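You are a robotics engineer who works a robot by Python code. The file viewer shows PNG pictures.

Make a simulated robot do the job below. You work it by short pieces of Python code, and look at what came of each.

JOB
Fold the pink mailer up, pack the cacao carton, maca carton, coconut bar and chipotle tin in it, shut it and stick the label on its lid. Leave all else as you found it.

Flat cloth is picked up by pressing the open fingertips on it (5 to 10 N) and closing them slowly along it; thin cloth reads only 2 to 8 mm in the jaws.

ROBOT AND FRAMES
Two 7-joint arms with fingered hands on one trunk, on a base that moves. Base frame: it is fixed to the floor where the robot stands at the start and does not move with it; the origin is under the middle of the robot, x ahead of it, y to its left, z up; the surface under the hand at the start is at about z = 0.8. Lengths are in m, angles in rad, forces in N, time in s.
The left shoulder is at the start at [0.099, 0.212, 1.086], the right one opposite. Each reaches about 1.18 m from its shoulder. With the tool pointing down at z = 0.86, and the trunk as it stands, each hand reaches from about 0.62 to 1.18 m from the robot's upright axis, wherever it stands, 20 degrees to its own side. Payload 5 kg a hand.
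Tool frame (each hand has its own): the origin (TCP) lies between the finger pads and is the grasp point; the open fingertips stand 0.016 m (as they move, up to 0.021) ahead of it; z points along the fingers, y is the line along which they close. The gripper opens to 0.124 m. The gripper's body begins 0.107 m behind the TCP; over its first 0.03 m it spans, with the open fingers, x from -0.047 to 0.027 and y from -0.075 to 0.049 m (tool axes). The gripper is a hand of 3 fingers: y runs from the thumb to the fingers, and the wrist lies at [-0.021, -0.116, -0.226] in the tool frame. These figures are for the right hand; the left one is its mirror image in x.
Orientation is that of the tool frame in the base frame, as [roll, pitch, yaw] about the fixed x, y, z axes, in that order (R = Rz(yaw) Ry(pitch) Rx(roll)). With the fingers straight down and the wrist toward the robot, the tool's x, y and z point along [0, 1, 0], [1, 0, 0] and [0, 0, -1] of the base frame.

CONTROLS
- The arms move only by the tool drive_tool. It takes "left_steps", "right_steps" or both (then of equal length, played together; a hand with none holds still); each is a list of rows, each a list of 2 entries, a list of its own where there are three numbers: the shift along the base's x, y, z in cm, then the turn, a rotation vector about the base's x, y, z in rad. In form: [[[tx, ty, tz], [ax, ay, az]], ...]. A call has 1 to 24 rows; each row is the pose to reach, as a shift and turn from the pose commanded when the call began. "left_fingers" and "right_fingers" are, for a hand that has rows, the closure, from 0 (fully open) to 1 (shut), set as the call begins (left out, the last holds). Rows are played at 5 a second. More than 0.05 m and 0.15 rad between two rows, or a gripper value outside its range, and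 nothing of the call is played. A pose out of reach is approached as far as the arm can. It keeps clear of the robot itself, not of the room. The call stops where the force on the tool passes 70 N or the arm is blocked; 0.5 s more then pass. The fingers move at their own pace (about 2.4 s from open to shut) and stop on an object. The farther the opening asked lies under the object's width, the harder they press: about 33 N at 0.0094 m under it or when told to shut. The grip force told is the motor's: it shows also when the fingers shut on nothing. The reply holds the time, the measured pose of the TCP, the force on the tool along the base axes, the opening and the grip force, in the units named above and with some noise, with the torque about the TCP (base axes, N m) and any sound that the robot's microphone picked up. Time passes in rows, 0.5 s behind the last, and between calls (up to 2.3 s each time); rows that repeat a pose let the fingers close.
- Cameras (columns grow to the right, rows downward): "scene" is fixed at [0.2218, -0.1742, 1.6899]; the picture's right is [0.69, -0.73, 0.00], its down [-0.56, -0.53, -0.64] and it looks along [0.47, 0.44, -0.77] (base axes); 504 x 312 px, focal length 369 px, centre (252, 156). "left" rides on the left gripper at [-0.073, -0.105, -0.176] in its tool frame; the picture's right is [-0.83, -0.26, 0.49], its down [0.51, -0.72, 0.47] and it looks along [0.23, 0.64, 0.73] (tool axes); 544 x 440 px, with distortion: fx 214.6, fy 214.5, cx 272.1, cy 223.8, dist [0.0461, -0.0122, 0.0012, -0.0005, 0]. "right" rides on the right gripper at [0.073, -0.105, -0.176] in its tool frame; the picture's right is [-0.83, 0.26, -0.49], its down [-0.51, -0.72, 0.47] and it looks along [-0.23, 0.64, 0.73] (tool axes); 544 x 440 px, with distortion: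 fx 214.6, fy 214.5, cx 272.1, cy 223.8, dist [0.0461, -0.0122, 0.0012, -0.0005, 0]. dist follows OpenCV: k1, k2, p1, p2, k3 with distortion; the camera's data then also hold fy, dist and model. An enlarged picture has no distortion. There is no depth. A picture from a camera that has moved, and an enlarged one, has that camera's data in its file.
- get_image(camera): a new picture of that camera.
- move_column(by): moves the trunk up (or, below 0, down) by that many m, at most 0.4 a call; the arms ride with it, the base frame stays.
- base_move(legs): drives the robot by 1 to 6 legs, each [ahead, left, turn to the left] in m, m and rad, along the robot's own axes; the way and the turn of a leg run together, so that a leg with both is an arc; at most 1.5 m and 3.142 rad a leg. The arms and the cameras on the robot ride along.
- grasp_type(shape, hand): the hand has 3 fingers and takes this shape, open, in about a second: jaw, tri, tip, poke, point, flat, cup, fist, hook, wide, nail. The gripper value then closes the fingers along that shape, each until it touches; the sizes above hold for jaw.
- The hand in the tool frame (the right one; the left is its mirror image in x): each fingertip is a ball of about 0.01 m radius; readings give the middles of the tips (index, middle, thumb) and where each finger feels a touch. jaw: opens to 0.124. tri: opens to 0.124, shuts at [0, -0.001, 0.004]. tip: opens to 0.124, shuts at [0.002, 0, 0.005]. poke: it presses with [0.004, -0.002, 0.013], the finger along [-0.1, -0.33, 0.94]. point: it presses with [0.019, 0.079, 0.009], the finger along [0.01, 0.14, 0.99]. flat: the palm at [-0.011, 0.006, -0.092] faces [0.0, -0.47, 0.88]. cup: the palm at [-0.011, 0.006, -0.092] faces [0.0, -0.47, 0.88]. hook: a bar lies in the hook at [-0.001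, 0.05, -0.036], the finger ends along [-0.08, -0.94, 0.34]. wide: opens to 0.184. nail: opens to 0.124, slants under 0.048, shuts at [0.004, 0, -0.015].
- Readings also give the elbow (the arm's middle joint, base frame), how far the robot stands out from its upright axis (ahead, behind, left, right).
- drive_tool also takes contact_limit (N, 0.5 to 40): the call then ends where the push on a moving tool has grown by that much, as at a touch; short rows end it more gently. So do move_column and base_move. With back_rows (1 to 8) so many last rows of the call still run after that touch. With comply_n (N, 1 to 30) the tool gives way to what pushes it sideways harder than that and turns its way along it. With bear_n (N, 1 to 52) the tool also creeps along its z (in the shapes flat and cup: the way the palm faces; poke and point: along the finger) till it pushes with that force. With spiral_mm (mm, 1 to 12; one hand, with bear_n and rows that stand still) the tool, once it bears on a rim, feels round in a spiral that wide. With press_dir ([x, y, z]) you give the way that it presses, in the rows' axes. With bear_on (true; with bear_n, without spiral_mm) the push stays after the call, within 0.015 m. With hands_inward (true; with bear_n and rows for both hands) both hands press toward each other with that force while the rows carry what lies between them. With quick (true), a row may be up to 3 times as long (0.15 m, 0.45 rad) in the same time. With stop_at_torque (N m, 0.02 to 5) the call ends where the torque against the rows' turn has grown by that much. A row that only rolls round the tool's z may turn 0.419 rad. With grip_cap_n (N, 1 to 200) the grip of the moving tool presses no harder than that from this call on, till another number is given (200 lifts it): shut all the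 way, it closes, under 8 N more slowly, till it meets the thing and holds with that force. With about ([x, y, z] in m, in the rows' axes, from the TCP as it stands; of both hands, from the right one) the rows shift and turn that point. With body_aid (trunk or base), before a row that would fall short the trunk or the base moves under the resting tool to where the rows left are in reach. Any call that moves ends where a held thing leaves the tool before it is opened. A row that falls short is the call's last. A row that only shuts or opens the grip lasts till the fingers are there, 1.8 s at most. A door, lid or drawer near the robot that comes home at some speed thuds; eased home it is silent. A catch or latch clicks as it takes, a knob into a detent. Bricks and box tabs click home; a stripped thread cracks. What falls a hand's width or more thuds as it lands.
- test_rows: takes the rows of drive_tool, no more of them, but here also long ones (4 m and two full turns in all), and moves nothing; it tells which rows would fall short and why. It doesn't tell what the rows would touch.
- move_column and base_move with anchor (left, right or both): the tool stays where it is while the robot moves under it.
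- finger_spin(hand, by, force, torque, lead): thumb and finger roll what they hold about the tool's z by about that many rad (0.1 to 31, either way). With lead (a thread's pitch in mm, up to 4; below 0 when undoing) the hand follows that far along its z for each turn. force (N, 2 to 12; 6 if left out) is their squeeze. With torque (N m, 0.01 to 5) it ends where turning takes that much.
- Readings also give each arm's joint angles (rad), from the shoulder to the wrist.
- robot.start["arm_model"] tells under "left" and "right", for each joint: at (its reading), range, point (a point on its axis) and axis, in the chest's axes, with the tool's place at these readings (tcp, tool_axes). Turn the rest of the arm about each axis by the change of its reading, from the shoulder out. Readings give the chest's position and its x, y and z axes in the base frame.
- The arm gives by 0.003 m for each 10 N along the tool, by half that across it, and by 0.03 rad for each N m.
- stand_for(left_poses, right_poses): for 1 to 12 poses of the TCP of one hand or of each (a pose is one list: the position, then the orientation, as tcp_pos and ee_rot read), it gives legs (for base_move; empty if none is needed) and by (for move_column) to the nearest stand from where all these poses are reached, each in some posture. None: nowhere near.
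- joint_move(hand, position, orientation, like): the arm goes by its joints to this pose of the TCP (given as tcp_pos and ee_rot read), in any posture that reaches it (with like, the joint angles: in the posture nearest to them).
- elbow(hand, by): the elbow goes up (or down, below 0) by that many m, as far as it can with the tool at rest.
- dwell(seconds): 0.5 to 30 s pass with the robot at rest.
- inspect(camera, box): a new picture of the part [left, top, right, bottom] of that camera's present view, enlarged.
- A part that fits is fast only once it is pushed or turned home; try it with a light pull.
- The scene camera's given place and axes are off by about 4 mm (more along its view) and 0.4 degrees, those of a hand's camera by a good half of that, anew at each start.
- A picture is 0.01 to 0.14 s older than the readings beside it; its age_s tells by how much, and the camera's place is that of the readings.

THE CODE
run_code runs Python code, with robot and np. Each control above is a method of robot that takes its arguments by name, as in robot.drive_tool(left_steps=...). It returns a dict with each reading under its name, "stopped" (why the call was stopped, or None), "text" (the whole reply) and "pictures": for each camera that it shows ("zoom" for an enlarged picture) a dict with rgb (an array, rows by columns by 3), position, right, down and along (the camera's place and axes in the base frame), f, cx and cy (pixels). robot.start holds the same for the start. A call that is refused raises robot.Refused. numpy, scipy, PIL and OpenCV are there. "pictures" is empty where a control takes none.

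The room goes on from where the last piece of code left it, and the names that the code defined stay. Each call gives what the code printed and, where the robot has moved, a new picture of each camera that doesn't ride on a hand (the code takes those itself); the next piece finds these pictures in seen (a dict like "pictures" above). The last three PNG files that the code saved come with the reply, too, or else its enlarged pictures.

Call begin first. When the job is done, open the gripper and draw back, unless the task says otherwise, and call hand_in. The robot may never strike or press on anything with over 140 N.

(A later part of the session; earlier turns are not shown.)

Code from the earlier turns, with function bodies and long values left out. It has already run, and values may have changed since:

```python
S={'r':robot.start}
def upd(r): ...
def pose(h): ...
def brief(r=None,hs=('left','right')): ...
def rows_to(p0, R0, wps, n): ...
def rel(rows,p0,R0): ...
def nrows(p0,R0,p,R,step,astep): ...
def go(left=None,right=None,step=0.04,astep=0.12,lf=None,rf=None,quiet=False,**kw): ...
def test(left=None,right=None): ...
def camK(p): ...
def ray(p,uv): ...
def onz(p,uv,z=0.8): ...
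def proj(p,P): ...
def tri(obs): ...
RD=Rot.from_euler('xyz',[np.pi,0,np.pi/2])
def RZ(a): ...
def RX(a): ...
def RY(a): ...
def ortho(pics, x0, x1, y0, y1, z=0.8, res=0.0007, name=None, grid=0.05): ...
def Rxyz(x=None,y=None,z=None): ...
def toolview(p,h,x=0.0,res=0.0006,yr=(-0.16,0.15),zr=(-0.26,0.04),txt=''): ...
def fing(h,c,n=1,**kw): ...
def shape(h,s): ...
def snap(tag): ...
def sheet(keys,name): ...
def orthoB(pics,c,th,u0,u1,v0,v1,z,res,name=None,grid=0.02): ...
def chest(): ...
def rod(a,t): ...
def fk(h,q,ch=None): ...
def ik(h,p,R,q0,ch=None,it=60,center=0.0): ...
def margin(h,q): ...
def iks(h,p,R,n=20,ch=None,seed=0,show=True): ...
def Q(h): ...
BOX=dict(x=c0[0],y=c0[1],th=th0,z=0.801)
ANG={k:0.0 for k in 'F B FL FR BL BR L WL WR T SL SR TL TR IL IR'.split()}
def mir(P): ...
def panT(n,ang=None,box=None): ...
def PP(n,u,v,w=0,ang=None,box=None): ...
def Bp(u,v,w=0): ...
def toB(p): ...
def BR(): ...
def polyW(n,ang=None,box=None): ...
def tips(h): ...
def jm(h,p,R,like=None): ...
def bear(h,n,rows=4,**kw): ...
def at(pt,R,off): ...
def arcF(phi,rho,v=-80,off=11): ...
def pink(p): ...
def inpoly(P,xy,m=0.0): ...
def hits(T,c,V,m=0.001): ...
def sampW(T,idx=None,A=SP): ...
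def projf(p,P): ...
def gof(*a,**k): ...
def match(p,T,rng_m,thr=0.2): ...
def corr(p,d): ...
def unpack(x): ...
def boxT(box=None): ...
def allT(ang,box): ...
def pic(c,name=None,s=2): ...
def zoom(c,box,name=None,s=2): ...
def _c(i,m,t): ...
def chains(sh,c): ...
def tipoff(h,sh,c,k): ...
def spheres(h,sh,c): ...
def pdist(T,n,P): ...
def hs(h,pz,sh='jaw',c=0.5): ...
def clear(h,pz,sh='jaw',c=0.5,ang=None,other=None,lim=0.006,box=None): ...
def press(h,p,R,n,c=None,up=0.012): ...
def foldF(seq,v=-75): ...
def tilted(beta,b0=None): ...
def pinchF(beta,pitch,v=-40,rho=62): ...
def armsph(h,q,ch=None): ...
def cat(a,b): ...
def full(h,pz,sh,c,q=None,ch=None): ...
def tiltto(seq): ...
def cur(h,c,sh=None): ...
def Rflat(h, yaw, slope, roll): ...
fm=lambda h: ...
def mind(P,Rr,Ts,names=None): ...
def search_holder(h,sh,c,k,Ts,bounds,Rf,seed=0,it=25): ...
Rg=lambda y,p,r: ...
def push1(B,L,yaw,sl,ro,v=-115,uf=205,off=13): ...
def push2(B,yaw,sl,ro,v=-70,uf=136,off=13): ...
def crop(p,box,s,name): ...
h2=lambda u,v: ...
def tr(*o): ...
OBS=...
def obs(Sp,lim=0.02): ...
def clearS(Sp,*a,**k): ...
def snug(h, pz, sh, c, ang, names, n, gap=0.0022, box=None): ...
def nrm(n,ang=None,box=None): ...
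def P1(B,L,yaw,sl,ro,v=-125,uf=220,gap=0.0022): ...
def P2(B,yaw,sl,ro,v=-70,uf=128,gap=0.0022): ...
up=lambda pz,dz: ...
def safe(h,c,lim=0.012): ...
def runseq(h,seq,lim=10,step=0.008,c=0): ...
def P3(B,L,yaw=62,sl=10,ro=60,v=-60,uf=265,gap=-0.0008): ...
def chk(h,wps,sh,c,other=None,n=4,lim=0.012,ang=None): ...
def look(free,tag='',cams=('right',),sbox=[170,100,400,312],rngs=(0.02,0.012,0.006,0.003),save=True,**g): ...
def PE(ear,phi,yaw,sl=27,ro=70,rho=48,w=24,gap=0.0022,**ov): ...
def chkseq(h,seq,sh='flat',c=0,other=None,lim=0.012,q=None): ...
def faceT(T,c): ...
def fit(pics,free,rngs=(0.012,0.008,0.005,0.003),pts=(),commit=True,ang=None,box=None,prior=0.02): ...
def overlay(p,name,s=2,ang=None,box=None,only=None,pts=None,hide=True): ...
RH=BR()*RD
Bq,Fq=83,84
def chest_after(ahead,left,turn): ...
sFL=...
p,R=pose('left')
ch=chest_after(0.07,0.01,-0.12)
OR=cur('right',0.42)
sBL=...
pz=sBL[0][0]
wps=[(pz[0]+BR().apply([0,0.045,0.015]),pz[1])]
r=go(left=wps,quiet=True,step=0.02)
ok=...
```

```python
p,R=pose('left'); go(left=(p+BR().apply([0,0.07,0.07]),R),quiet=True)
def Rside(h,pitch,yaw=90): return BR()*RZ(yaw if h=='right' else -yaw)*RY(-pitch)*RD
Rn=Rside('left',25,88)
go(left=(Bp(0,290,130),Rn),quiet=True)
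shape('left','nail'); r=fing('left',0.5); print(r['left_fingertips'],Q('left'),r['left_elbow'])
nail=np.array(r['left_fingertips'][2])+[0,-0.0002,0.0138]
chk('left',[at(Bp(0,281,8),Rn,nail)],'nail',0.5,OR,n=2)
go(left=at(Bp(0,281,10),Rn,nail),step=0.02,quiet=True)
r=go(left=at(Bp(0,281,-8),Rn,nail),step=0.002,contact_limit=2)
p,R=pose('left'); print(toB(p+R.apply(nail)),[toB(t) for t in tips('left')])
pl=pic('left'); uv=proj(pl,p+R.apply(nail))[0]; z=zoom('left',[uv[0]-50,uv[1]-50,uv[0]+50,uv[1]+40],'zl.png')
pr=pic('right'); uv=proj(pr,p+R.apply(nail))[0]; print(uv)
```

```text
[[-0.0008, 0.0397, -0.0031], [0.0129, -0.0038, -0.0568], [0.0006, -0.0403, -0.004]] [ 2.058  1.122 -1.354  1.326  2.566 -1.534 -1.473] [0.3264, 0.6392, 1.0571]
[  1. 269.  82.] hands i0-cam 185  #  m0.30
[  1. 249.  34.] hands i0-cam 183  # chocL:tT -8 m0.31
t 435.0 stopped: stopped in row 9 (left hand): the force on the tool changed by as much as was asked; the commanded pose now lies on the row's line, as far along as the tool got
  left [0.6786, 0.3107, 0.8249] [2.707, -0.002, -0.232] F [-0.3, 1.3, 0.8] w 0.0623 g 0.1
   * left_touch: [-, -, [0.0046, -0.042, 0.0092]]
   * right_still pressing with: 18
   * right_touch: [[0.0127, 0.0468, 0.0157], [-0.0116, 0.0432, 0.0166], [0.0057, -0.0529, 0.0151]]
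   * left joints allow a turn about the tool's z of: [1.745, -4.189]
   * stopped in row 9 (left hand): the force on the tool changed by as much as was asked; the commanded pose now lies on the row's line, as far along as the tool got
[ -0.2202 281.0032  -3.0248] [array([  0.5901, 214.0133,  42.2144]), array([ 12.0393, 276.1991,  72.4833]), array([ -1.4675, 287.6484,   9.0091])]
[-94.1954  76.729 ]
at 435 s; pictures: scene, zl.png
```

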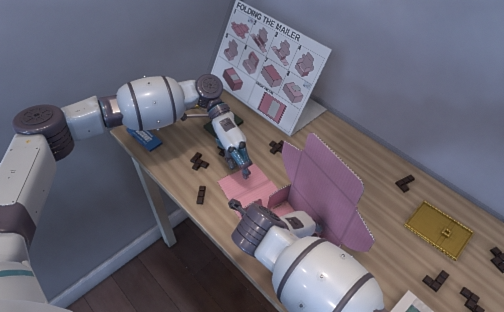

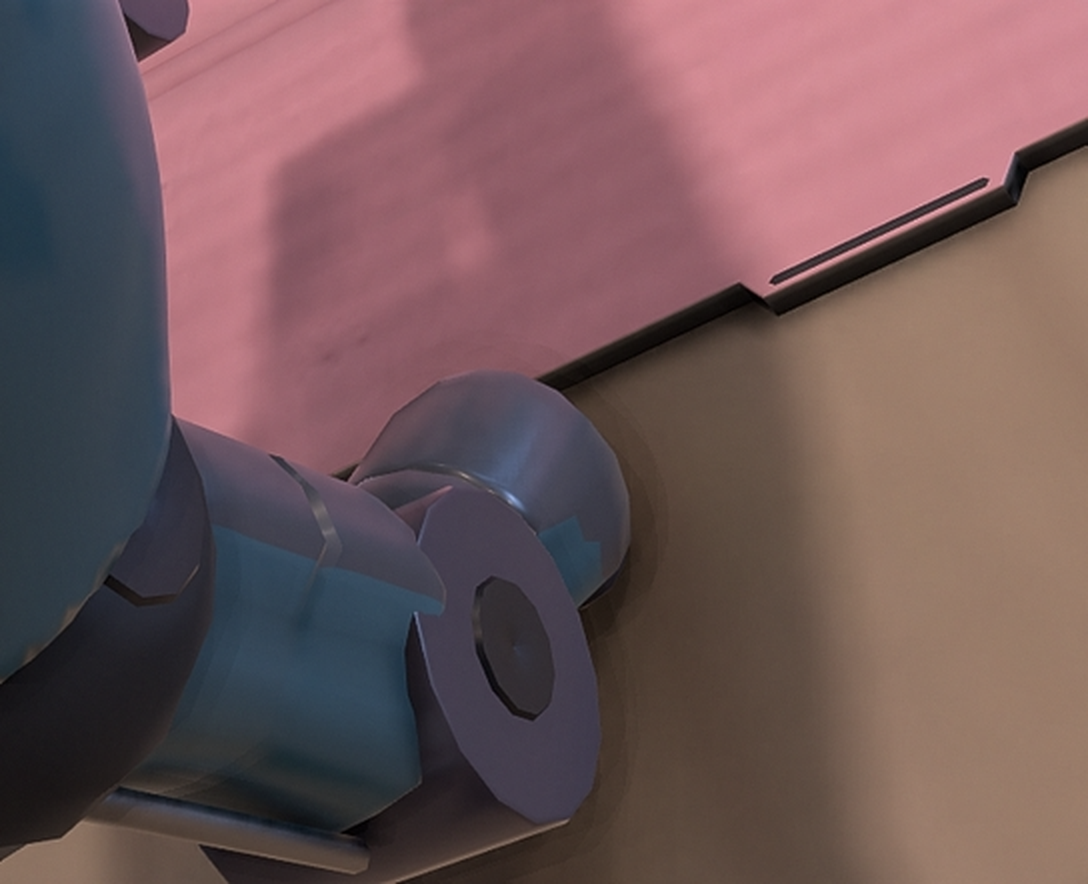

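```python
def nudge(h,d,rot=None,n=3,**kw):
    d=np.array(d,float); rot=np.zeros(3) if rot is None else np.array(rot,float)
    return upd(robot.drive_tool(**{h+'_steps':[[[float(x) for x in d*100*(i+1)/n],[float(x) for x in rot*(i+1)/n]] for i in range(n)]},**kw))
def nailB(h='left'): p,R=pose(h); return toB(p+R.apply(nail))
r=nudge('left',[0,0,-0.0004],n=1)
for d in (8,3,2,2,2,2):
    r=nudge('left',BR().apply([0,-d/1000,0]),n=3); r=upd(robot.dwell(seconds=0.5))
    print(nailB(),BR().inv().apply(r['left_mean force']),r.get('left_touch'),r['left_fingertips'][2])
    if BR().inv().apply(r['left_mean force'])[1]>5: break
z=zoom('left',[200,280,340,390],'zl.png'); pic('right','r.png')
```

```text
[  0.6539 271.7943  -2.3284] [-0.0123  0.5771  1.21  ] [None, None, [0.0045, -0.0412, 0.009]] [-0.0006, -0.0405, -0.0045]
[  0.446  269.1069  -2.1941] [-0.4929  0.3631  1.1   ] None [-0.0003, -0.0424, -0.0053]
[  0.7324 269.2373  -2.8259] [0.1816 0.8165 2.27  ] [None, None, [0.0046, -0.0409, 0.0087]] [-0.0001, -0.0428, -0.0046]
[  0.0283 265.8178  -2.5586] [0.9744 0.4938 2.    ] [None, None, [0.0039, -0.0412, 0.0087]] [-0.0011, -0.0426, -0.0049]
[  0.678  264.872   -2.9282] [-0.2894  1.9734  2.27  ] [None, None, [0.0038, -0.0422, 0.0092]] [-0.0012, -0.0428, -0.0046]
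[  0.3967 265.6662  -2.1662] [-0.0166  5.686   2.43  ] [None, None, [0.0043, -0.0418, 0.0085]] [-0.0014, -0.0427, -0.005]
at 444 s; pictures: scene, zl.png, r.png
```

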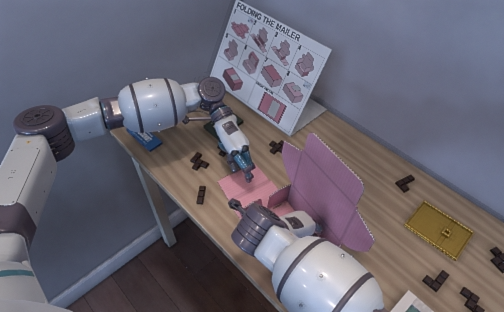

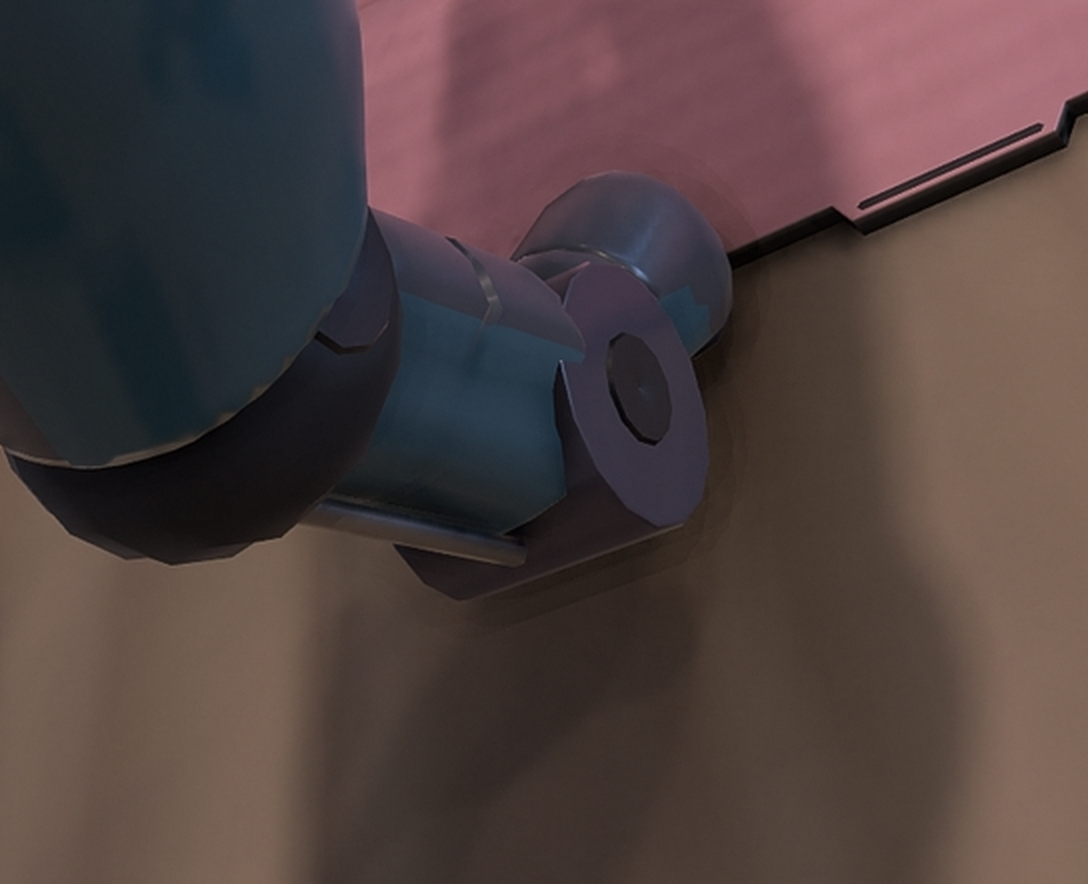

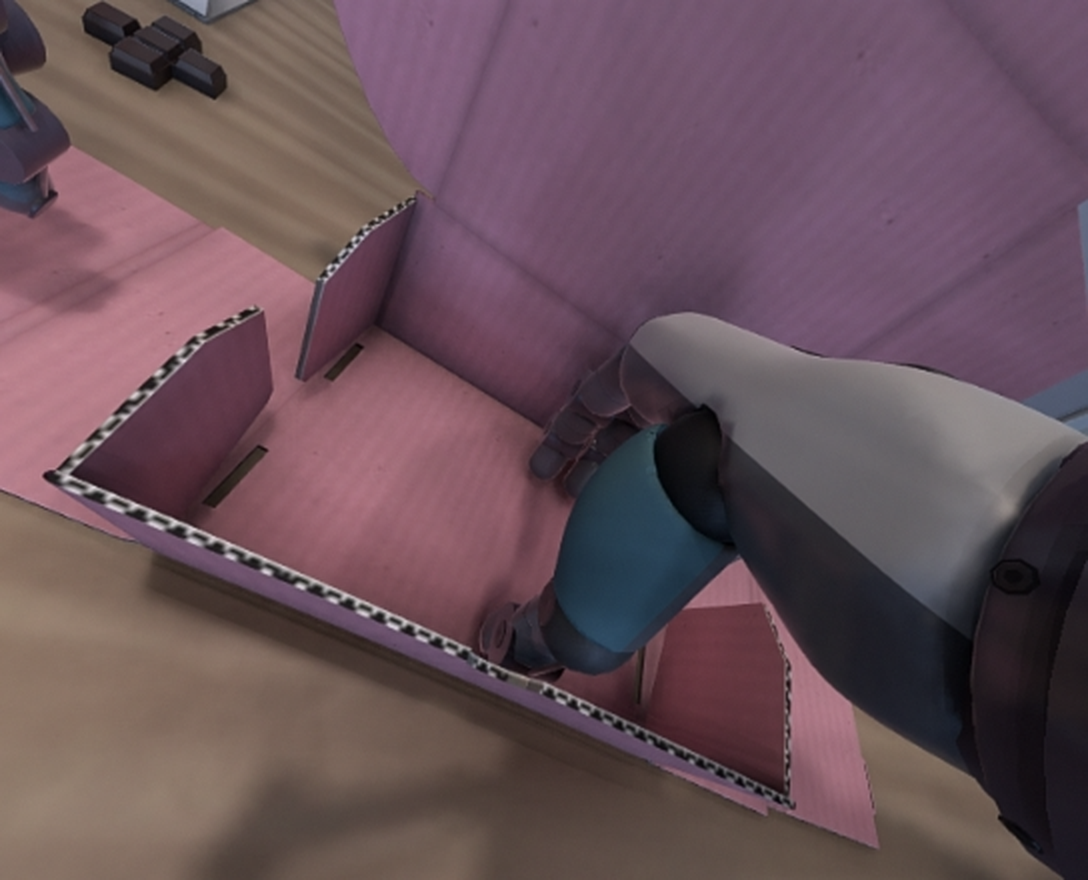

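```python
rows=[[[float(x) for x in BR().apply([0,-(z*z/(2*157)+z*0.02),z])/10],[0,0,0]] for z in np.arange(2.5,26,2.5)]
r=upd(robot.drive_tool(left_steps=rows)); r=upd(robot.dwell(seconds=0.5))
print(nailB(),BR().inv().apply(r['left_mean force']),r.get('left_touch'))
pic('left','l.png'); pic('right','r.png')
```

```text
[ -0.1395 262.855   21.0179] [-0.4849  7.6313  0.88  ] [None, None, [0.0039, -0.0413, 0.0095]]
at 447 s; pictures: scene, l.png, r.png
```

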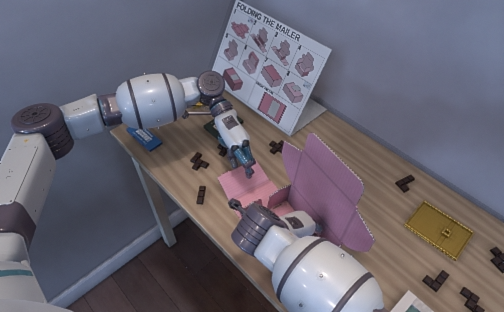

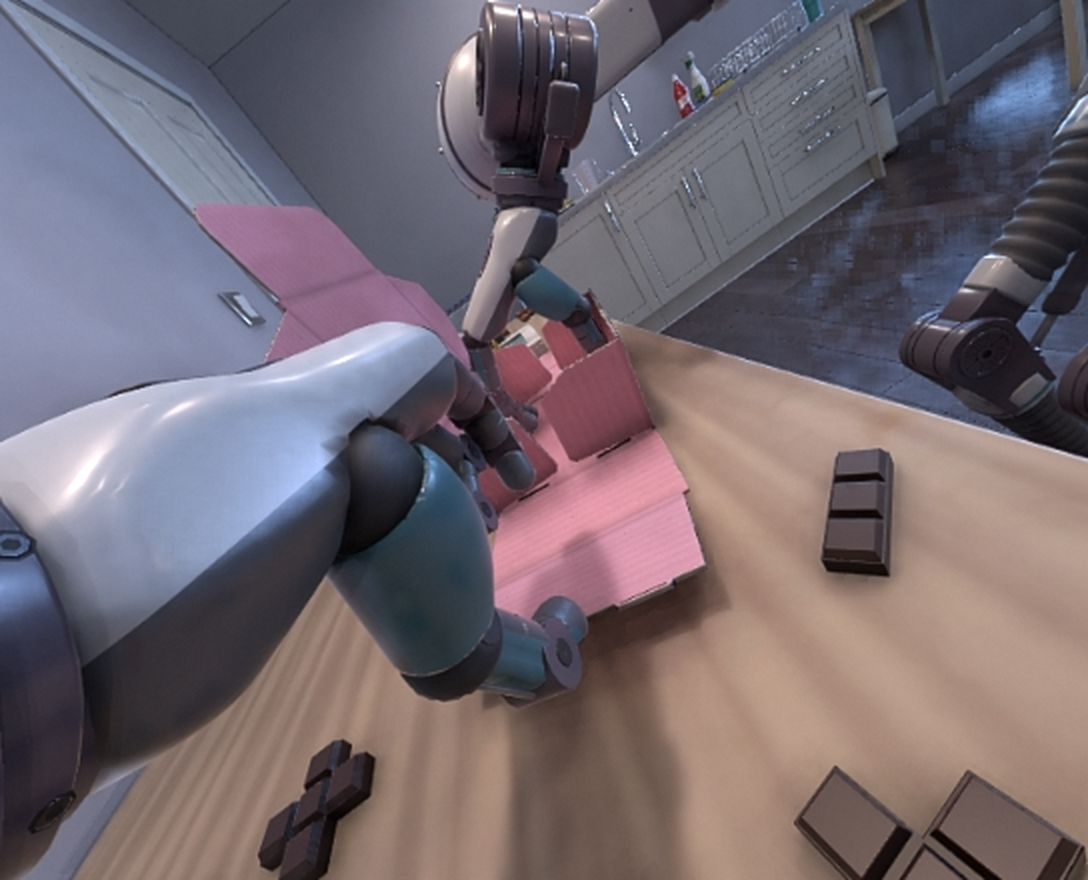

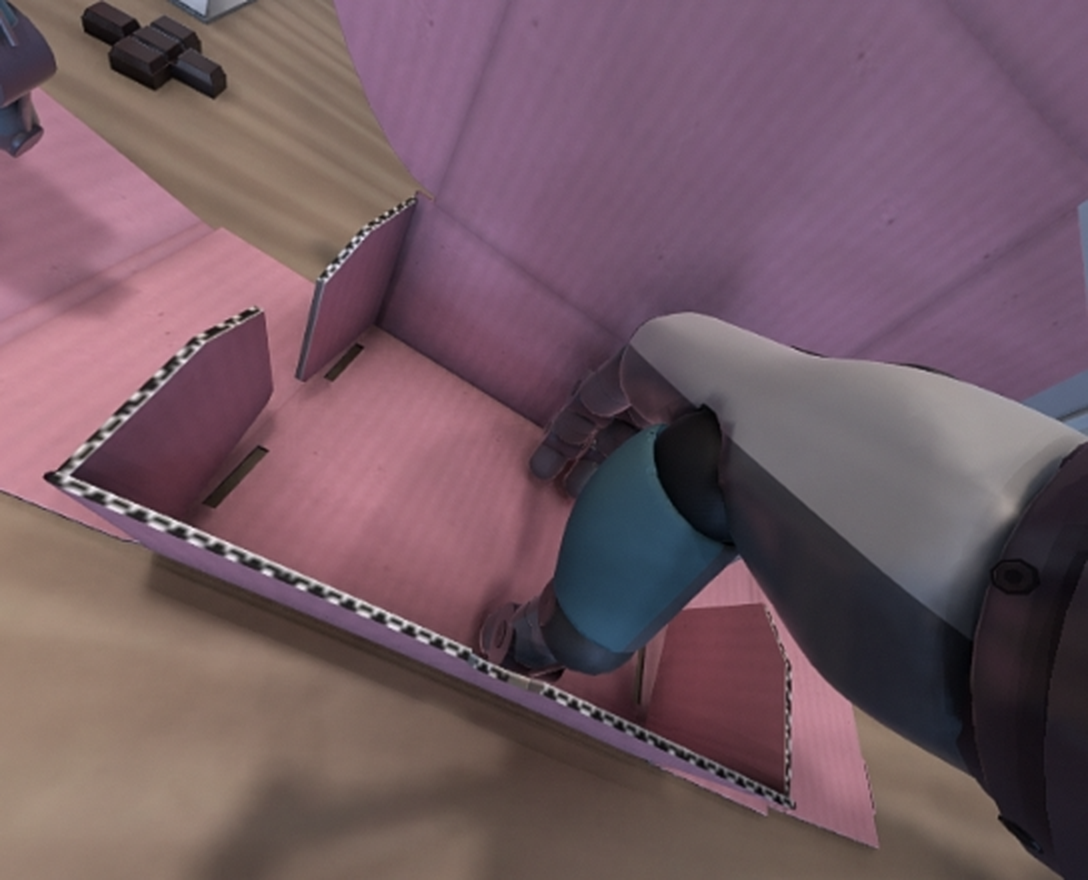

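```python
def arcS(h,ang,R=76.0,c=(188.5,-1),u=0):
    sv=1 if h=='left' else -1
    return Bp(u,sv*(c[0]+R*np.cos(np.radians(ang))),c[1]+R*np.sin(np.radians(ang)))
for ang,pt in ((25,21),(35,15),(45,9),(55,3),(65,-3)):
    r=go(left=at(arcS('left',ang),Rside('left',pt,88),nail),step=0.004,quiet=True)
    print(ang,nailB(),BR().inv().apply(r['left_wrist_force']),r.get('left_touch'),r['stopped'])
    if np.linalg.norm(r['left_wrist_force'])>14: break
pr=pic('right'); overlay(pr,'r.png',ang=dict(ANG,TL=32,IL=33))
```

```text
25 [  0.1889 258.382   31.1474] [-0.1841  8.6566  3.4   ] [None, None, [0.0053, -0.0419, 0.0094]] None
35 [  0.7886 251.3699  45.9414] [-0.7892  9.7354  4.8   ] [None, None, [0.0038, -0.0415, 0.0096]] None
45 [ -0.6544 242.5701  54.5263] [ 1.0526 12.1034 10.3   ] [None, None, [0.0049, -0.042, 0.0081]] None
at 451 s; pictures: scene, r.png
```

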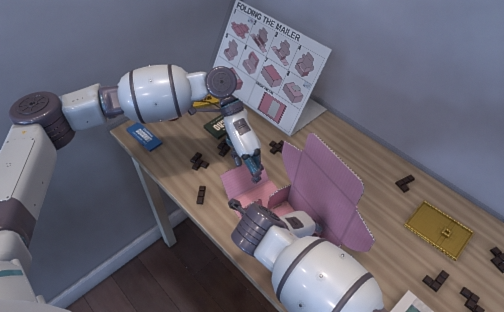

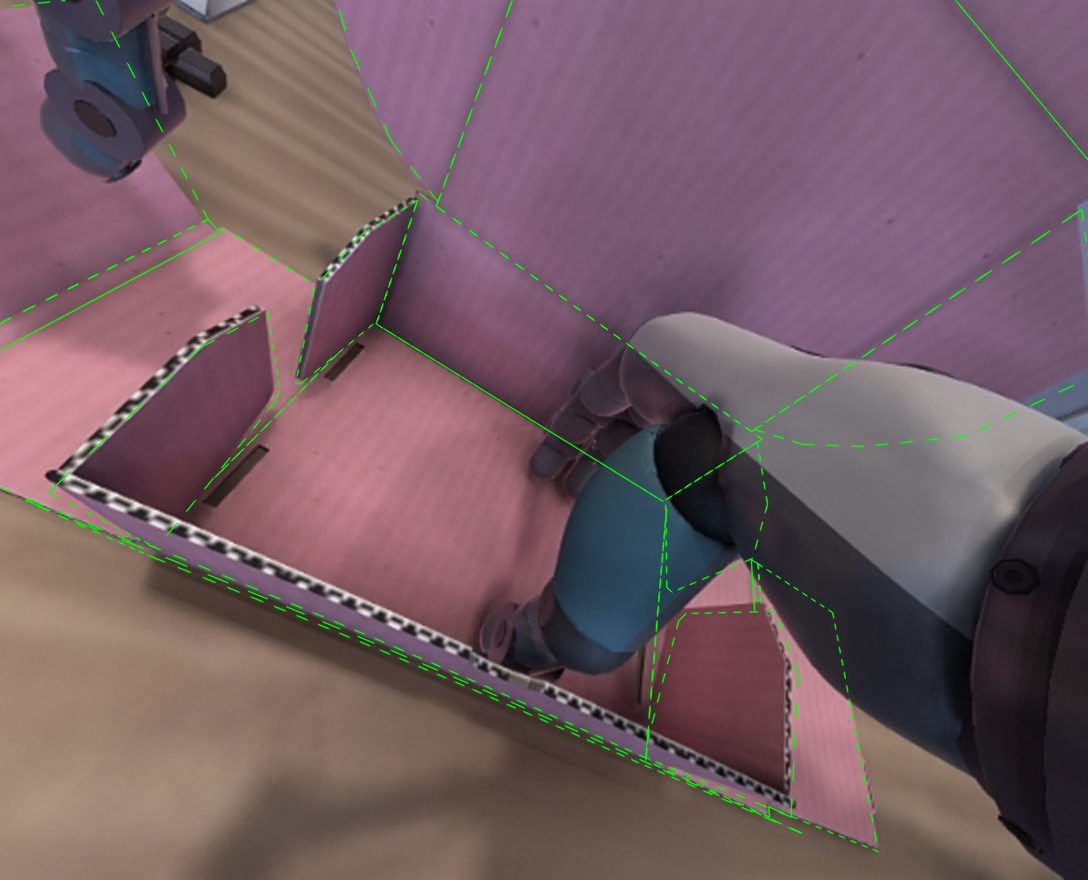

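```python
def carry(h,seq,R,target=5):
    sv=1 if h=='left' else -1
    for ang,pt in seq:
        r=go(**{h:at(arcS(h,ang,R),Rside(h,pt,88),nail)},step=0.004,quiet=True)
        F=BR().inv().apply(r[h+'_wrist_force']); fr=F[1]*sv*np.cos(np.radians(ang))+F[2]*np.sin(np.radians(ang))
        print(ang,'R %.1f'%R,nailB(h),F,'fr %.1f'%fr,r.get(h+'_touch'),r['stopped'])
        R+=np.clip((fr-target)/4,-1,2.5)
        if np.linalg.norm(F)>18 or r.get(h+'_touch') is None: break
    return R
carry('left',((46,9),(52,5),(58,1),(64,-3),(70,-6)),78.5)
pr=pic('right'); overlay(pr,'r.png',ang=dict(ANG,TL=35,IL=35))
```

```text
46 R 78.5 [  0.8217 240.7185  54.8734] [0.1054 9.8757 8.7   ] fr 13.1 [None, None, [0.0037, -0.0407, 0.0076]] None
52 R 80.5 [ -0.8454 236.3948  60.9382] [0.9824 3.9994 2.9   ] fr 4.7 [None, None, [0.0049, -0.0407, 0.0102]] None
58 R 80.5 [ -0.0079 231.2417  65.1989] [1.1402 2.2803 1.8   ] fr 2.7 [None, None, [0.0042, -0.0408, 0.009]] None
64 R 79.9 [ -0.1811 222.8541  69.4078] [0.5613 2.1225 0.8   ] fr 1.6 [None, None, [0.0042, -0.0412, 0.0094]] None
70 R 79.1 [ -1.2555 214.4832  74.4682] [ 0.0263 -0.0965  0.    ] fr -0.0 None None
at 455 s; pictures: scene, r.png
```

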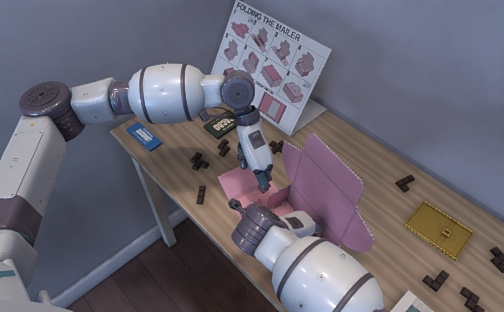

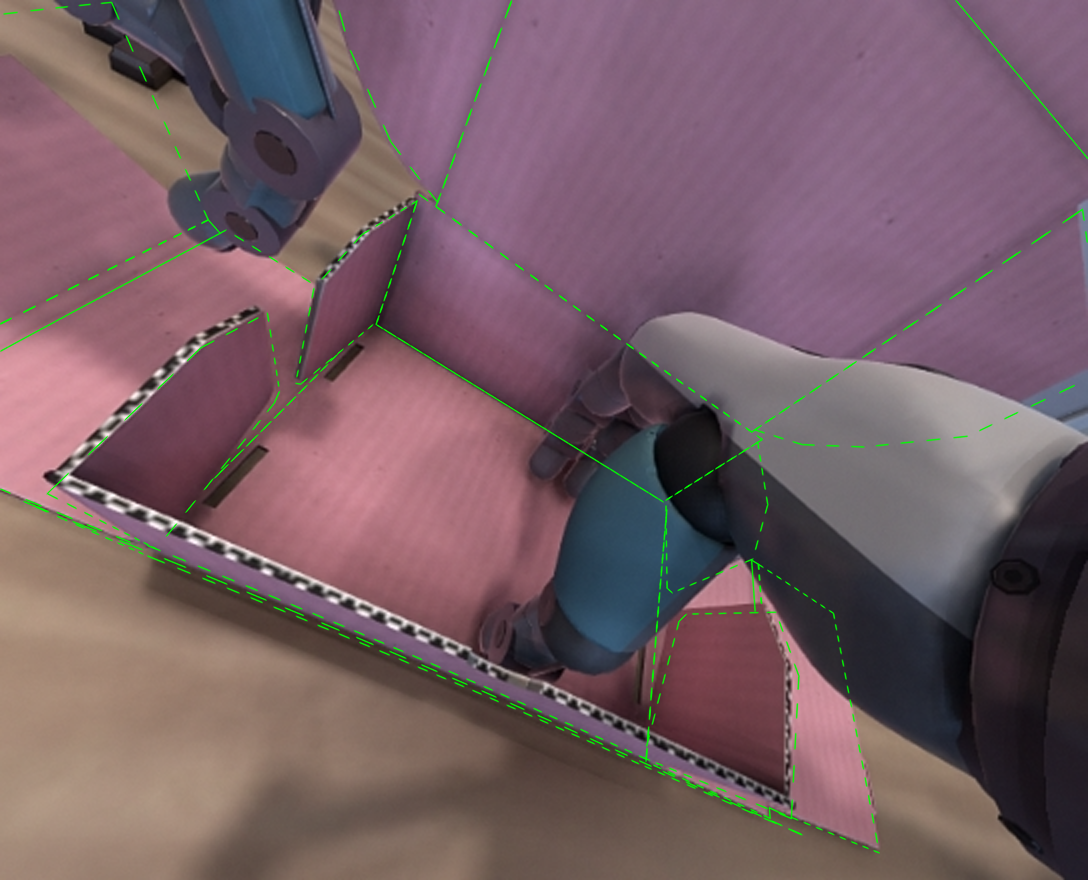

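```python
p,R=pose('left'); go(left=[(p+[0,0,0.02],R),(Bp(0,300,120),Rside('left',25,88))],quiet=True)
shape('left','jaw'); fing('left',0.5)
ps=look(['x','y','th','SL','TL','IL'],'1',cams=('left','right'),TL=17,IL=17,SL=2,rngs=(0.012,0.006,0.003))
```

```text
fit n [197, 147, 148] med 0.80 mm x=0.6139(0.0001) y=0.0700(0.0002) th=-15.1(0.0) SL=-0.2(0.7) TL=-0.3(10.3) IL=28.5(10.1)
at 460 s; pictures: scene, l1.png, r1.png, s1.png
```

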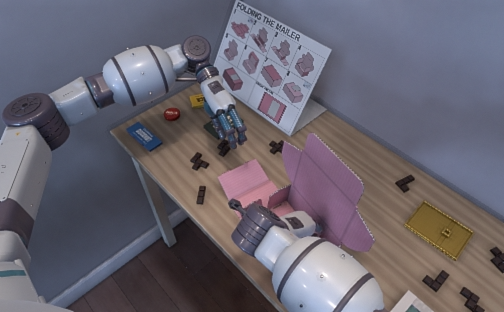

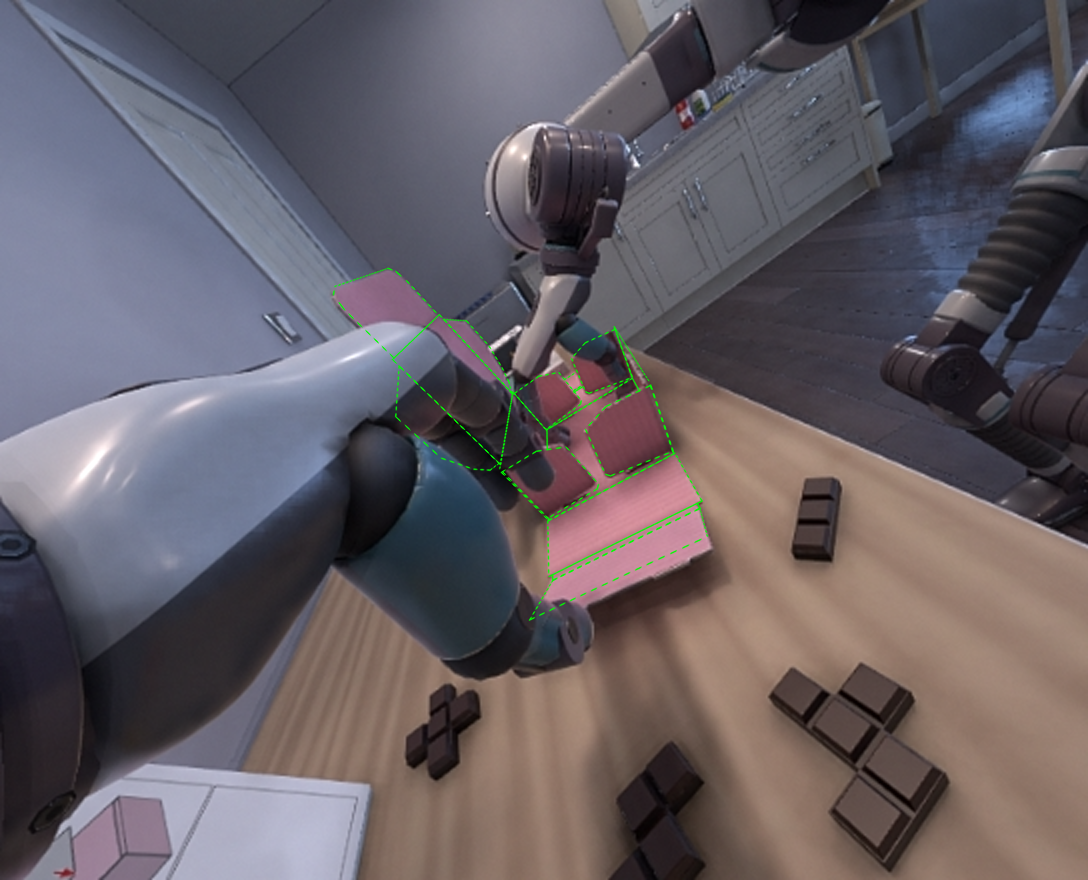

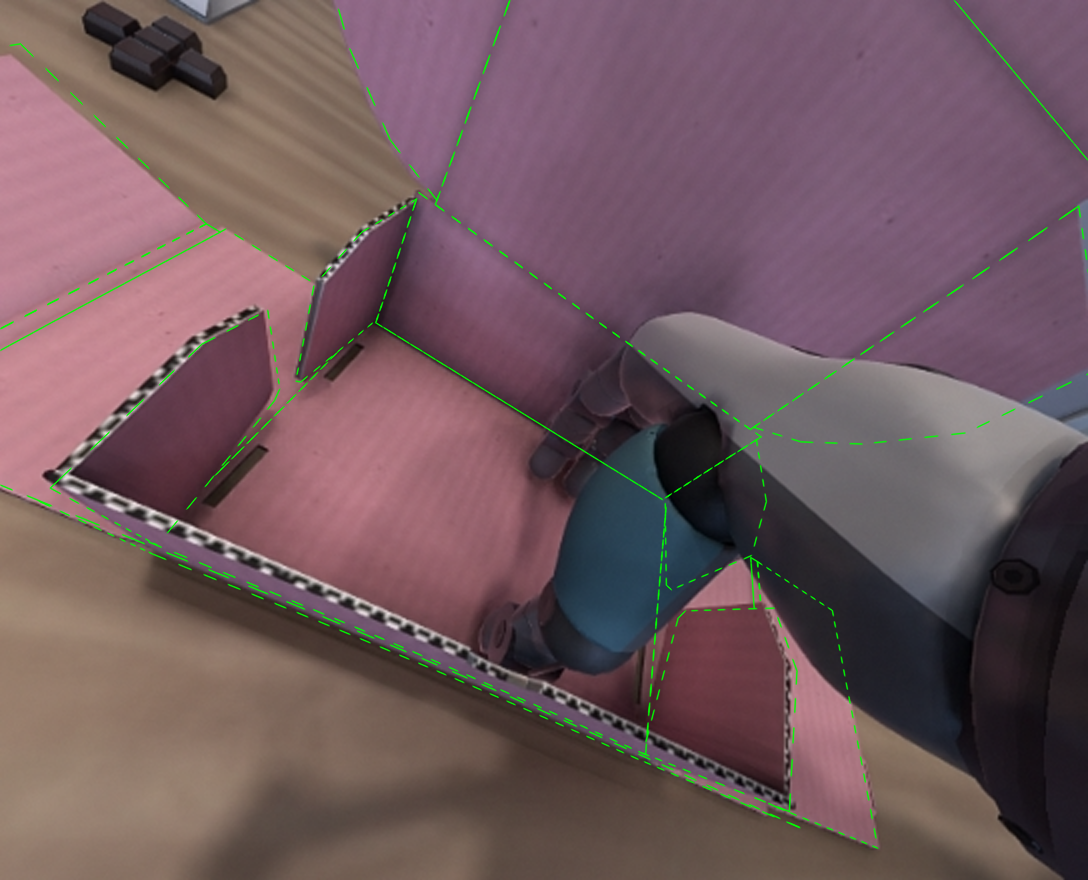

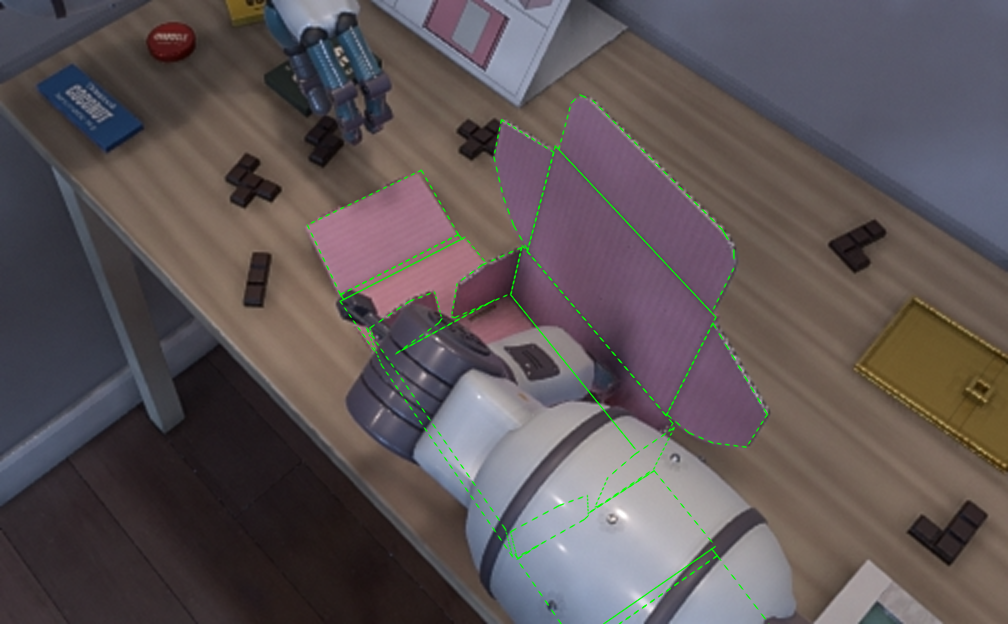

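```python
for tot in (20,22,24,26):
    a=dict(ANG,SL=0,TL=tot/2,IL=tot/2); print(tot,proj(ps[0],PP('IL',-66,267.5,ang=a))*2,'seen (711,547)')
ANG.update(SL=0,TL=11,IL=11)
def sideang(h,Sg,phi):
    n='L' if h=='left' else 'R'; a=dict(ANG); a['S'+n]=Sg; a['T'+n]=phi/2; a['I'+n]=phi/2; return a,n
def PT(h,Sg,phi,s,pitch,c=0.5,gap=0.0022,yaw=90,u=0,k=2):
    a,n=sideang(h,Sg,phi); sv=1 if h=='left' else -1
    pz=at(PP('I'+n,u,sv*(192+s),-13,ang=a),Rside(h,pitch,yaw),tipoff(h,'jaw',c,k) if k==2 else (tipoff(h,'jaw',c,0)+tipoff(h,'jaw',c,1))/2)
    P,Rr,N=spheres(h,'jaw',c); m=np.array([x[0] in ('t' if k==2 else 'im') for x in N]); T=allT(a,BOX); nn=-nrm('I'+n,a)
    p=pz[0]+nn*0.02
    for i in range(12):
        d=(pdist(T,'I'+n,pz[1].apply(P[m])+p)-Rr[m]).min(); p=p-nn*(d-gap)
    return (p,pz[1]),a
OR=cur('right',0.42)
s1=[PT('left',0,22,72,45,gap=0.005),PT('left',8,28,62,45),PT('left',20,32,50,45),PT('left',35,34,42,45),PT('left',50,35,36,45),PT('left',65,35,32,45),PT('left',78,36,30,45),PT('left',88,36,30,45)]
chkseq('left',s1,'jaw',0.5,OR)
def cgap(d): return float(np.clip(1-(d-0.02)/0.124,0,1))
def ROLL(h,Sg,phi,s,pitch,tgap=0.0,yaw=90):
    # closure such that the thumb stands tgap off the outer wall
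    sv=1 if h=='left' else -1; best=None
    for c in np.arange(0.2,1.0,0.02):
        pz,a=PT(h,Sg,phi,s,pitch,c,yaw=yaw,k=0); t=pz[0]+pz[1].apply(tipoff(h,'jaw',c,2)); n='SL' if sv>0 else 'SR'
        d=-np.dot(t-PP(n,0,sv*108,ang=a),nrm(n,a))-0.013
        if d<tgap: break
        best=(pz,a,c)
    return best
s2=[ROLL('left',*x) for x in ((60,30,45,52,0.02),(75,36,45,50,0.015),(88,45,45,45,0.012),(89,70,46,36,0.004),(89,95,46,26,0),(89,120,46,16,0),(89,140,47,8,0),(89,160,48,3,0),(90,178,50,0,0))]
q=Q('left')
for pz,a,c in s2:
    Sp,q=full('left',pz,'jaw',c,q); print(a['SL'],a['IL']*2,'c %.2f'%c,np.round(toB(pz[0]+pz[1].apply(tipoff('left','jaw',c,2)))),clearS(Sp,a,OR,lim=0.01),'m%.2f'%margin('left',q))
```

```text
20 [[714.2591 548.6838]] seen (711,547)
22 [[711.9629 544.8734]] seen (711,547)
24 [[709.6397 541.0024]] seen (711,547)
26 [[707.2949 537.0791]] seen (711,547)
{} IL:t2 5 | table:tT 5 | hands i1-cam 187  # chocL:t2 -10 m0.03
{'SL': 8, 'TL': 14.0, 'IL': 14.0} IL:tT 2 | hands i1-cam 164  # chocL:tT 11 m0.03
{'SL': 20, 'TL': 16.0, 'IL': 16.0} IL:tT 2 | hands i1-cam 140  #  m0.03
{'SL': 35, 'TL': 17.0, 'IL': 17.0} IL:tT 2 | hands i2-cam 116  #  m0.03
{'SL': 50, 'TL': 17.5, 'IL': 17.5} IL:tT 2 | hands i2-cam 96  #  m0.04
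{'SL': 65, 'TL': 17.5, 'IL': 17.5} IL:tT 2 | hands i2-cam 81  #  m0.04
{'SL': 78, 'TL': 18.0, 'IL': 18.0} IL:tT 2 | hands iT-palm 58  #  m0.05
{'SL': 88, 'TL': 18.0, 'IL': 18.0} IL:tT 2 | hands iT-palm 41  #  m0.06
60 30.0 c 0.74 [ -3. 194.  79.] IL:iT 2 | hands i2-cam 134  #  m0.04
75 36.0 c 0.70 [ -3. 161.  86.] IL:iT 2 | hands i1-cam 106  #  m0.08
88 45.0 c 0.60 [ -3. 137.  78.] IL:iT 2 | hands iT-palm 75  #  m0.17
89 70.0 c 0.58 [ -3. 126.  71.] SL:tT 6 | TL:tT 7 | IL:mT 2 | hands m2-palm 57  #  m0.31
89 95.0 c 0.58 [ -3. 123.  62.] FL:tT 7 | BL:tT 8 | SL:tT 3 | TL:tT 10 | IL:mT 2 | hands m1-palm 44  #  m0.47
89 120.0 c 0.60 [ -3. 124.  52.] FL:tT 7 | BL:tT 9 | SL:tT 4 | IL:mT 2 | hands m0-palm 34  #  m0.63
89 140.0 c 0.66 [ -3. 124.  46.] FL:tT 6 | BL:tT 8 | SL:tT 4 | IL:mT 2 | hands m0-palm 35  #  m0.74
89 160.0 c 0.76 [ -3. 122.  37.] FL:tT 5 | BL:tT 7 | SL:tT 3 | IL:mT 2 | hands m0-palm 43  #  m0.73
90 178.0 c 0.86 [ -3. 123.  29.] FL:tT 4 | BL:tT 7 | SL:tT 4 | IL:mT 2 | hands m0-palm 48  #  m0.72
at 460 s; pictures: none, as the robot has not moved
```

```python
p,R=pose('right'); gof(right=(p+[0,0,0.005],R),quiet=True); fing('right',0.6)
press('right',Bp(-4,-32,17),RH,18,up=0.003); OR=cur('right',0.6)
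s1=[PT('left',*x,yaw=80,gap=g) for x,g in (((0,22,72,43),0.004),((8,28,62,43),.0022),((20,32,50,42),.0022),((35,34,42,40),.0022),((50,35,36,40),.0022),((65,35,32,40),.0022),((78,36,30,40),.0022),((88,36,30,40),.0022))]
pz=s1[0][0]; pre=(pz[0]+BR().apply([0,0.025,0.004]),pz[1])
test(left=[up(pre,0.05),pre]+[x[0] for x in s1])
go(left=up(pre,0.04),quiet=True); print(S['r']['left_elbow'],clearS(cur('left',0.5),lim=0.02),obs(cur('left',0.5),0.04))
go(left=pre,step=0.008,contact_limit=3); print(S['r']['left_elbow'],clearS(cur('left',0.5),lim=0.02))
pic('left','l.png')
```

```text
t 464.9 stopped: None
  right [0.603, 0.0397, 0.8187] [3.138, -0.005, 1.302] F [0.0, -2.6, 18.9] w 0.05 g 0.1
   * left_mean force: [0.05, 0.15, 0.0]
   * right_mean force: [-0.1, -0.99, 14.28]
   * right_still pressing with: 18
   * right_touch: [[0.0128, 0.0352, 0.0165], -, [0.0037, -0.0413, 0.016]]
   * right joints allow a turn about the tool's z of: [1.396, -4.538]
every row is in reach
left fingertips at the last pose, as now bent (base frame): [[0.627, 0.107, 0.97], [0.65, 0.105, 0.97], [0.641, 0.17, 0.918]]
[0.2926, 0.6539, 1.0039]   #  chocL:tT 31
t 468.2 stopped: None
  left [0.6867, 0.3227, 0.8524] [2.39, -0.001, -0.086] F [-0.5, -0.1, -1.0] w 0.0614 g 0.1
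   * right_still pressing with: 18
   * right_touch: [[0.0146, 0.0359, 0.0159], -, [0.0044, -0.0399, 0.0164]]
   * left joints allow a turn about the tool's z of: [1.571, -4.363]
[0.2971, 0.6422, 0.9662] IL:tT 19 | table:tT 11  # chocL:tT -9
at 468 s; pictures: scene, l.png
```

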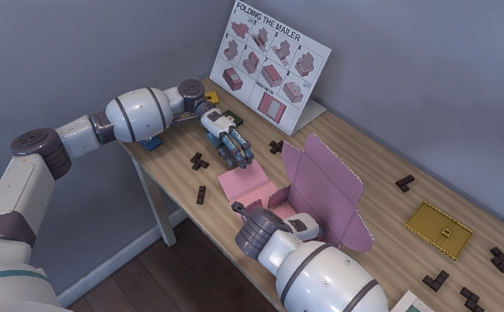

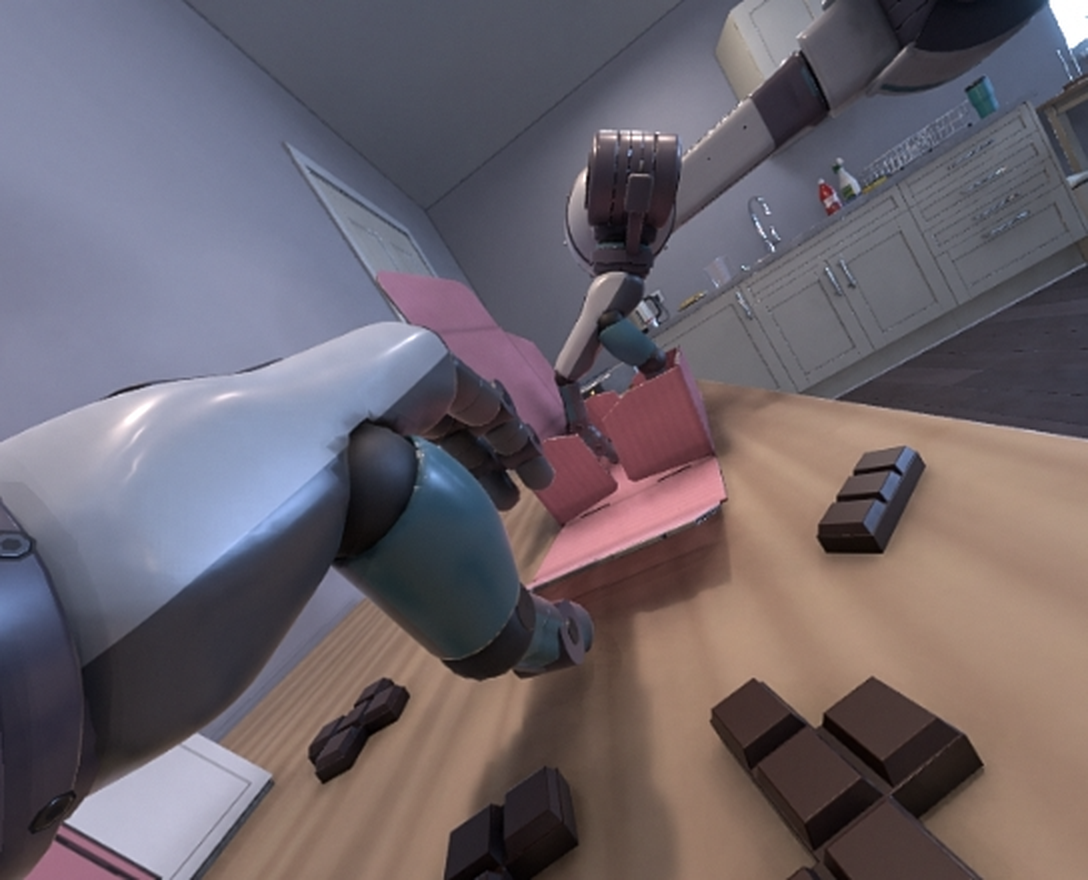

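```python
th5=tipoff('left','jaw',0.5,2)
r=go(left=[at(Bp(0,275,11),pre[1],th5),at(Bp(0,258,11),pre[1],th5)],step=0.006,contact_limit=3)
ok=runseq('left',s1[1:6],lim=7,c=0.5,step=0.006)
ps=look(['SL','IL','F','B'],'1',cams=('left','right'),SL=65,TL=17,IL=17,rngs=(0.012,0.006,0.003))
```

```text
t 470.5 stopped: None
  left [0.6794, 0.2923, 0.844] [2.39, -0.001, -0.086] F [-0.4, 0.6, 2.1] w 0.0617 g 0.1
   * left_touch: [-, -, [-0.0042, -0.047, 0.015]]
   * right_still pressing with: 18
   * right_touch: [[0.0142, 0.0366, 0.0161], -, [0.0054, -0.0402, 0.0154]]
   * left joints allow a turn about the tool's z of: [1.745, -4.189]
{'SL': 8, 'TL': 14.0, 'IL': 14.0} None [0.9, -0.7, 1.0] [None, None, [-0.0009, -0.0327, 0.0022]] other [-0.2, -1.0, 17.5] chocL:tT 10 []
{'SL': 20, 'TL': 16.0, 'IL': 16.0} None [-0.9, 0.2, -0.4] [None, None, [-0.0007, -0.0316, 0.0048]] other [-1.1, -2.2, 17.4]  []
{'SL': 35, 'TL': 17.0, 'IL': 17.0} None [0.5, 1.6, 0.5] [None, None, [-0.0006, -0.0331, 0.0088]] other [-0.2, -0.6, 17.8]  []
{'SL': 50, 'TL': 17.5, 'IL': 17.5} None [1.8, 1.8, 1.1] [None, None, [-0.0023, -0.0351, 0.011]] other [-1.5, -0.7, 18.4]  []
{'SL': 65, 'TL': 17.5, 'IL': 17.5} None [-0.2, 1.6, 1.1] [None, None, [-0.0044, -0.0456, 0.015]] other [-0.6, -1.1, 17.6]  []
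fit n [207, 94, 145] med 0.97 mm SL=58.3(0.9) IL=36.5(2.8) F=81.9(0.3) B=85.8(0.0)
at 479 s; pictures: scene, l1.png, r1.png, s1.png
```

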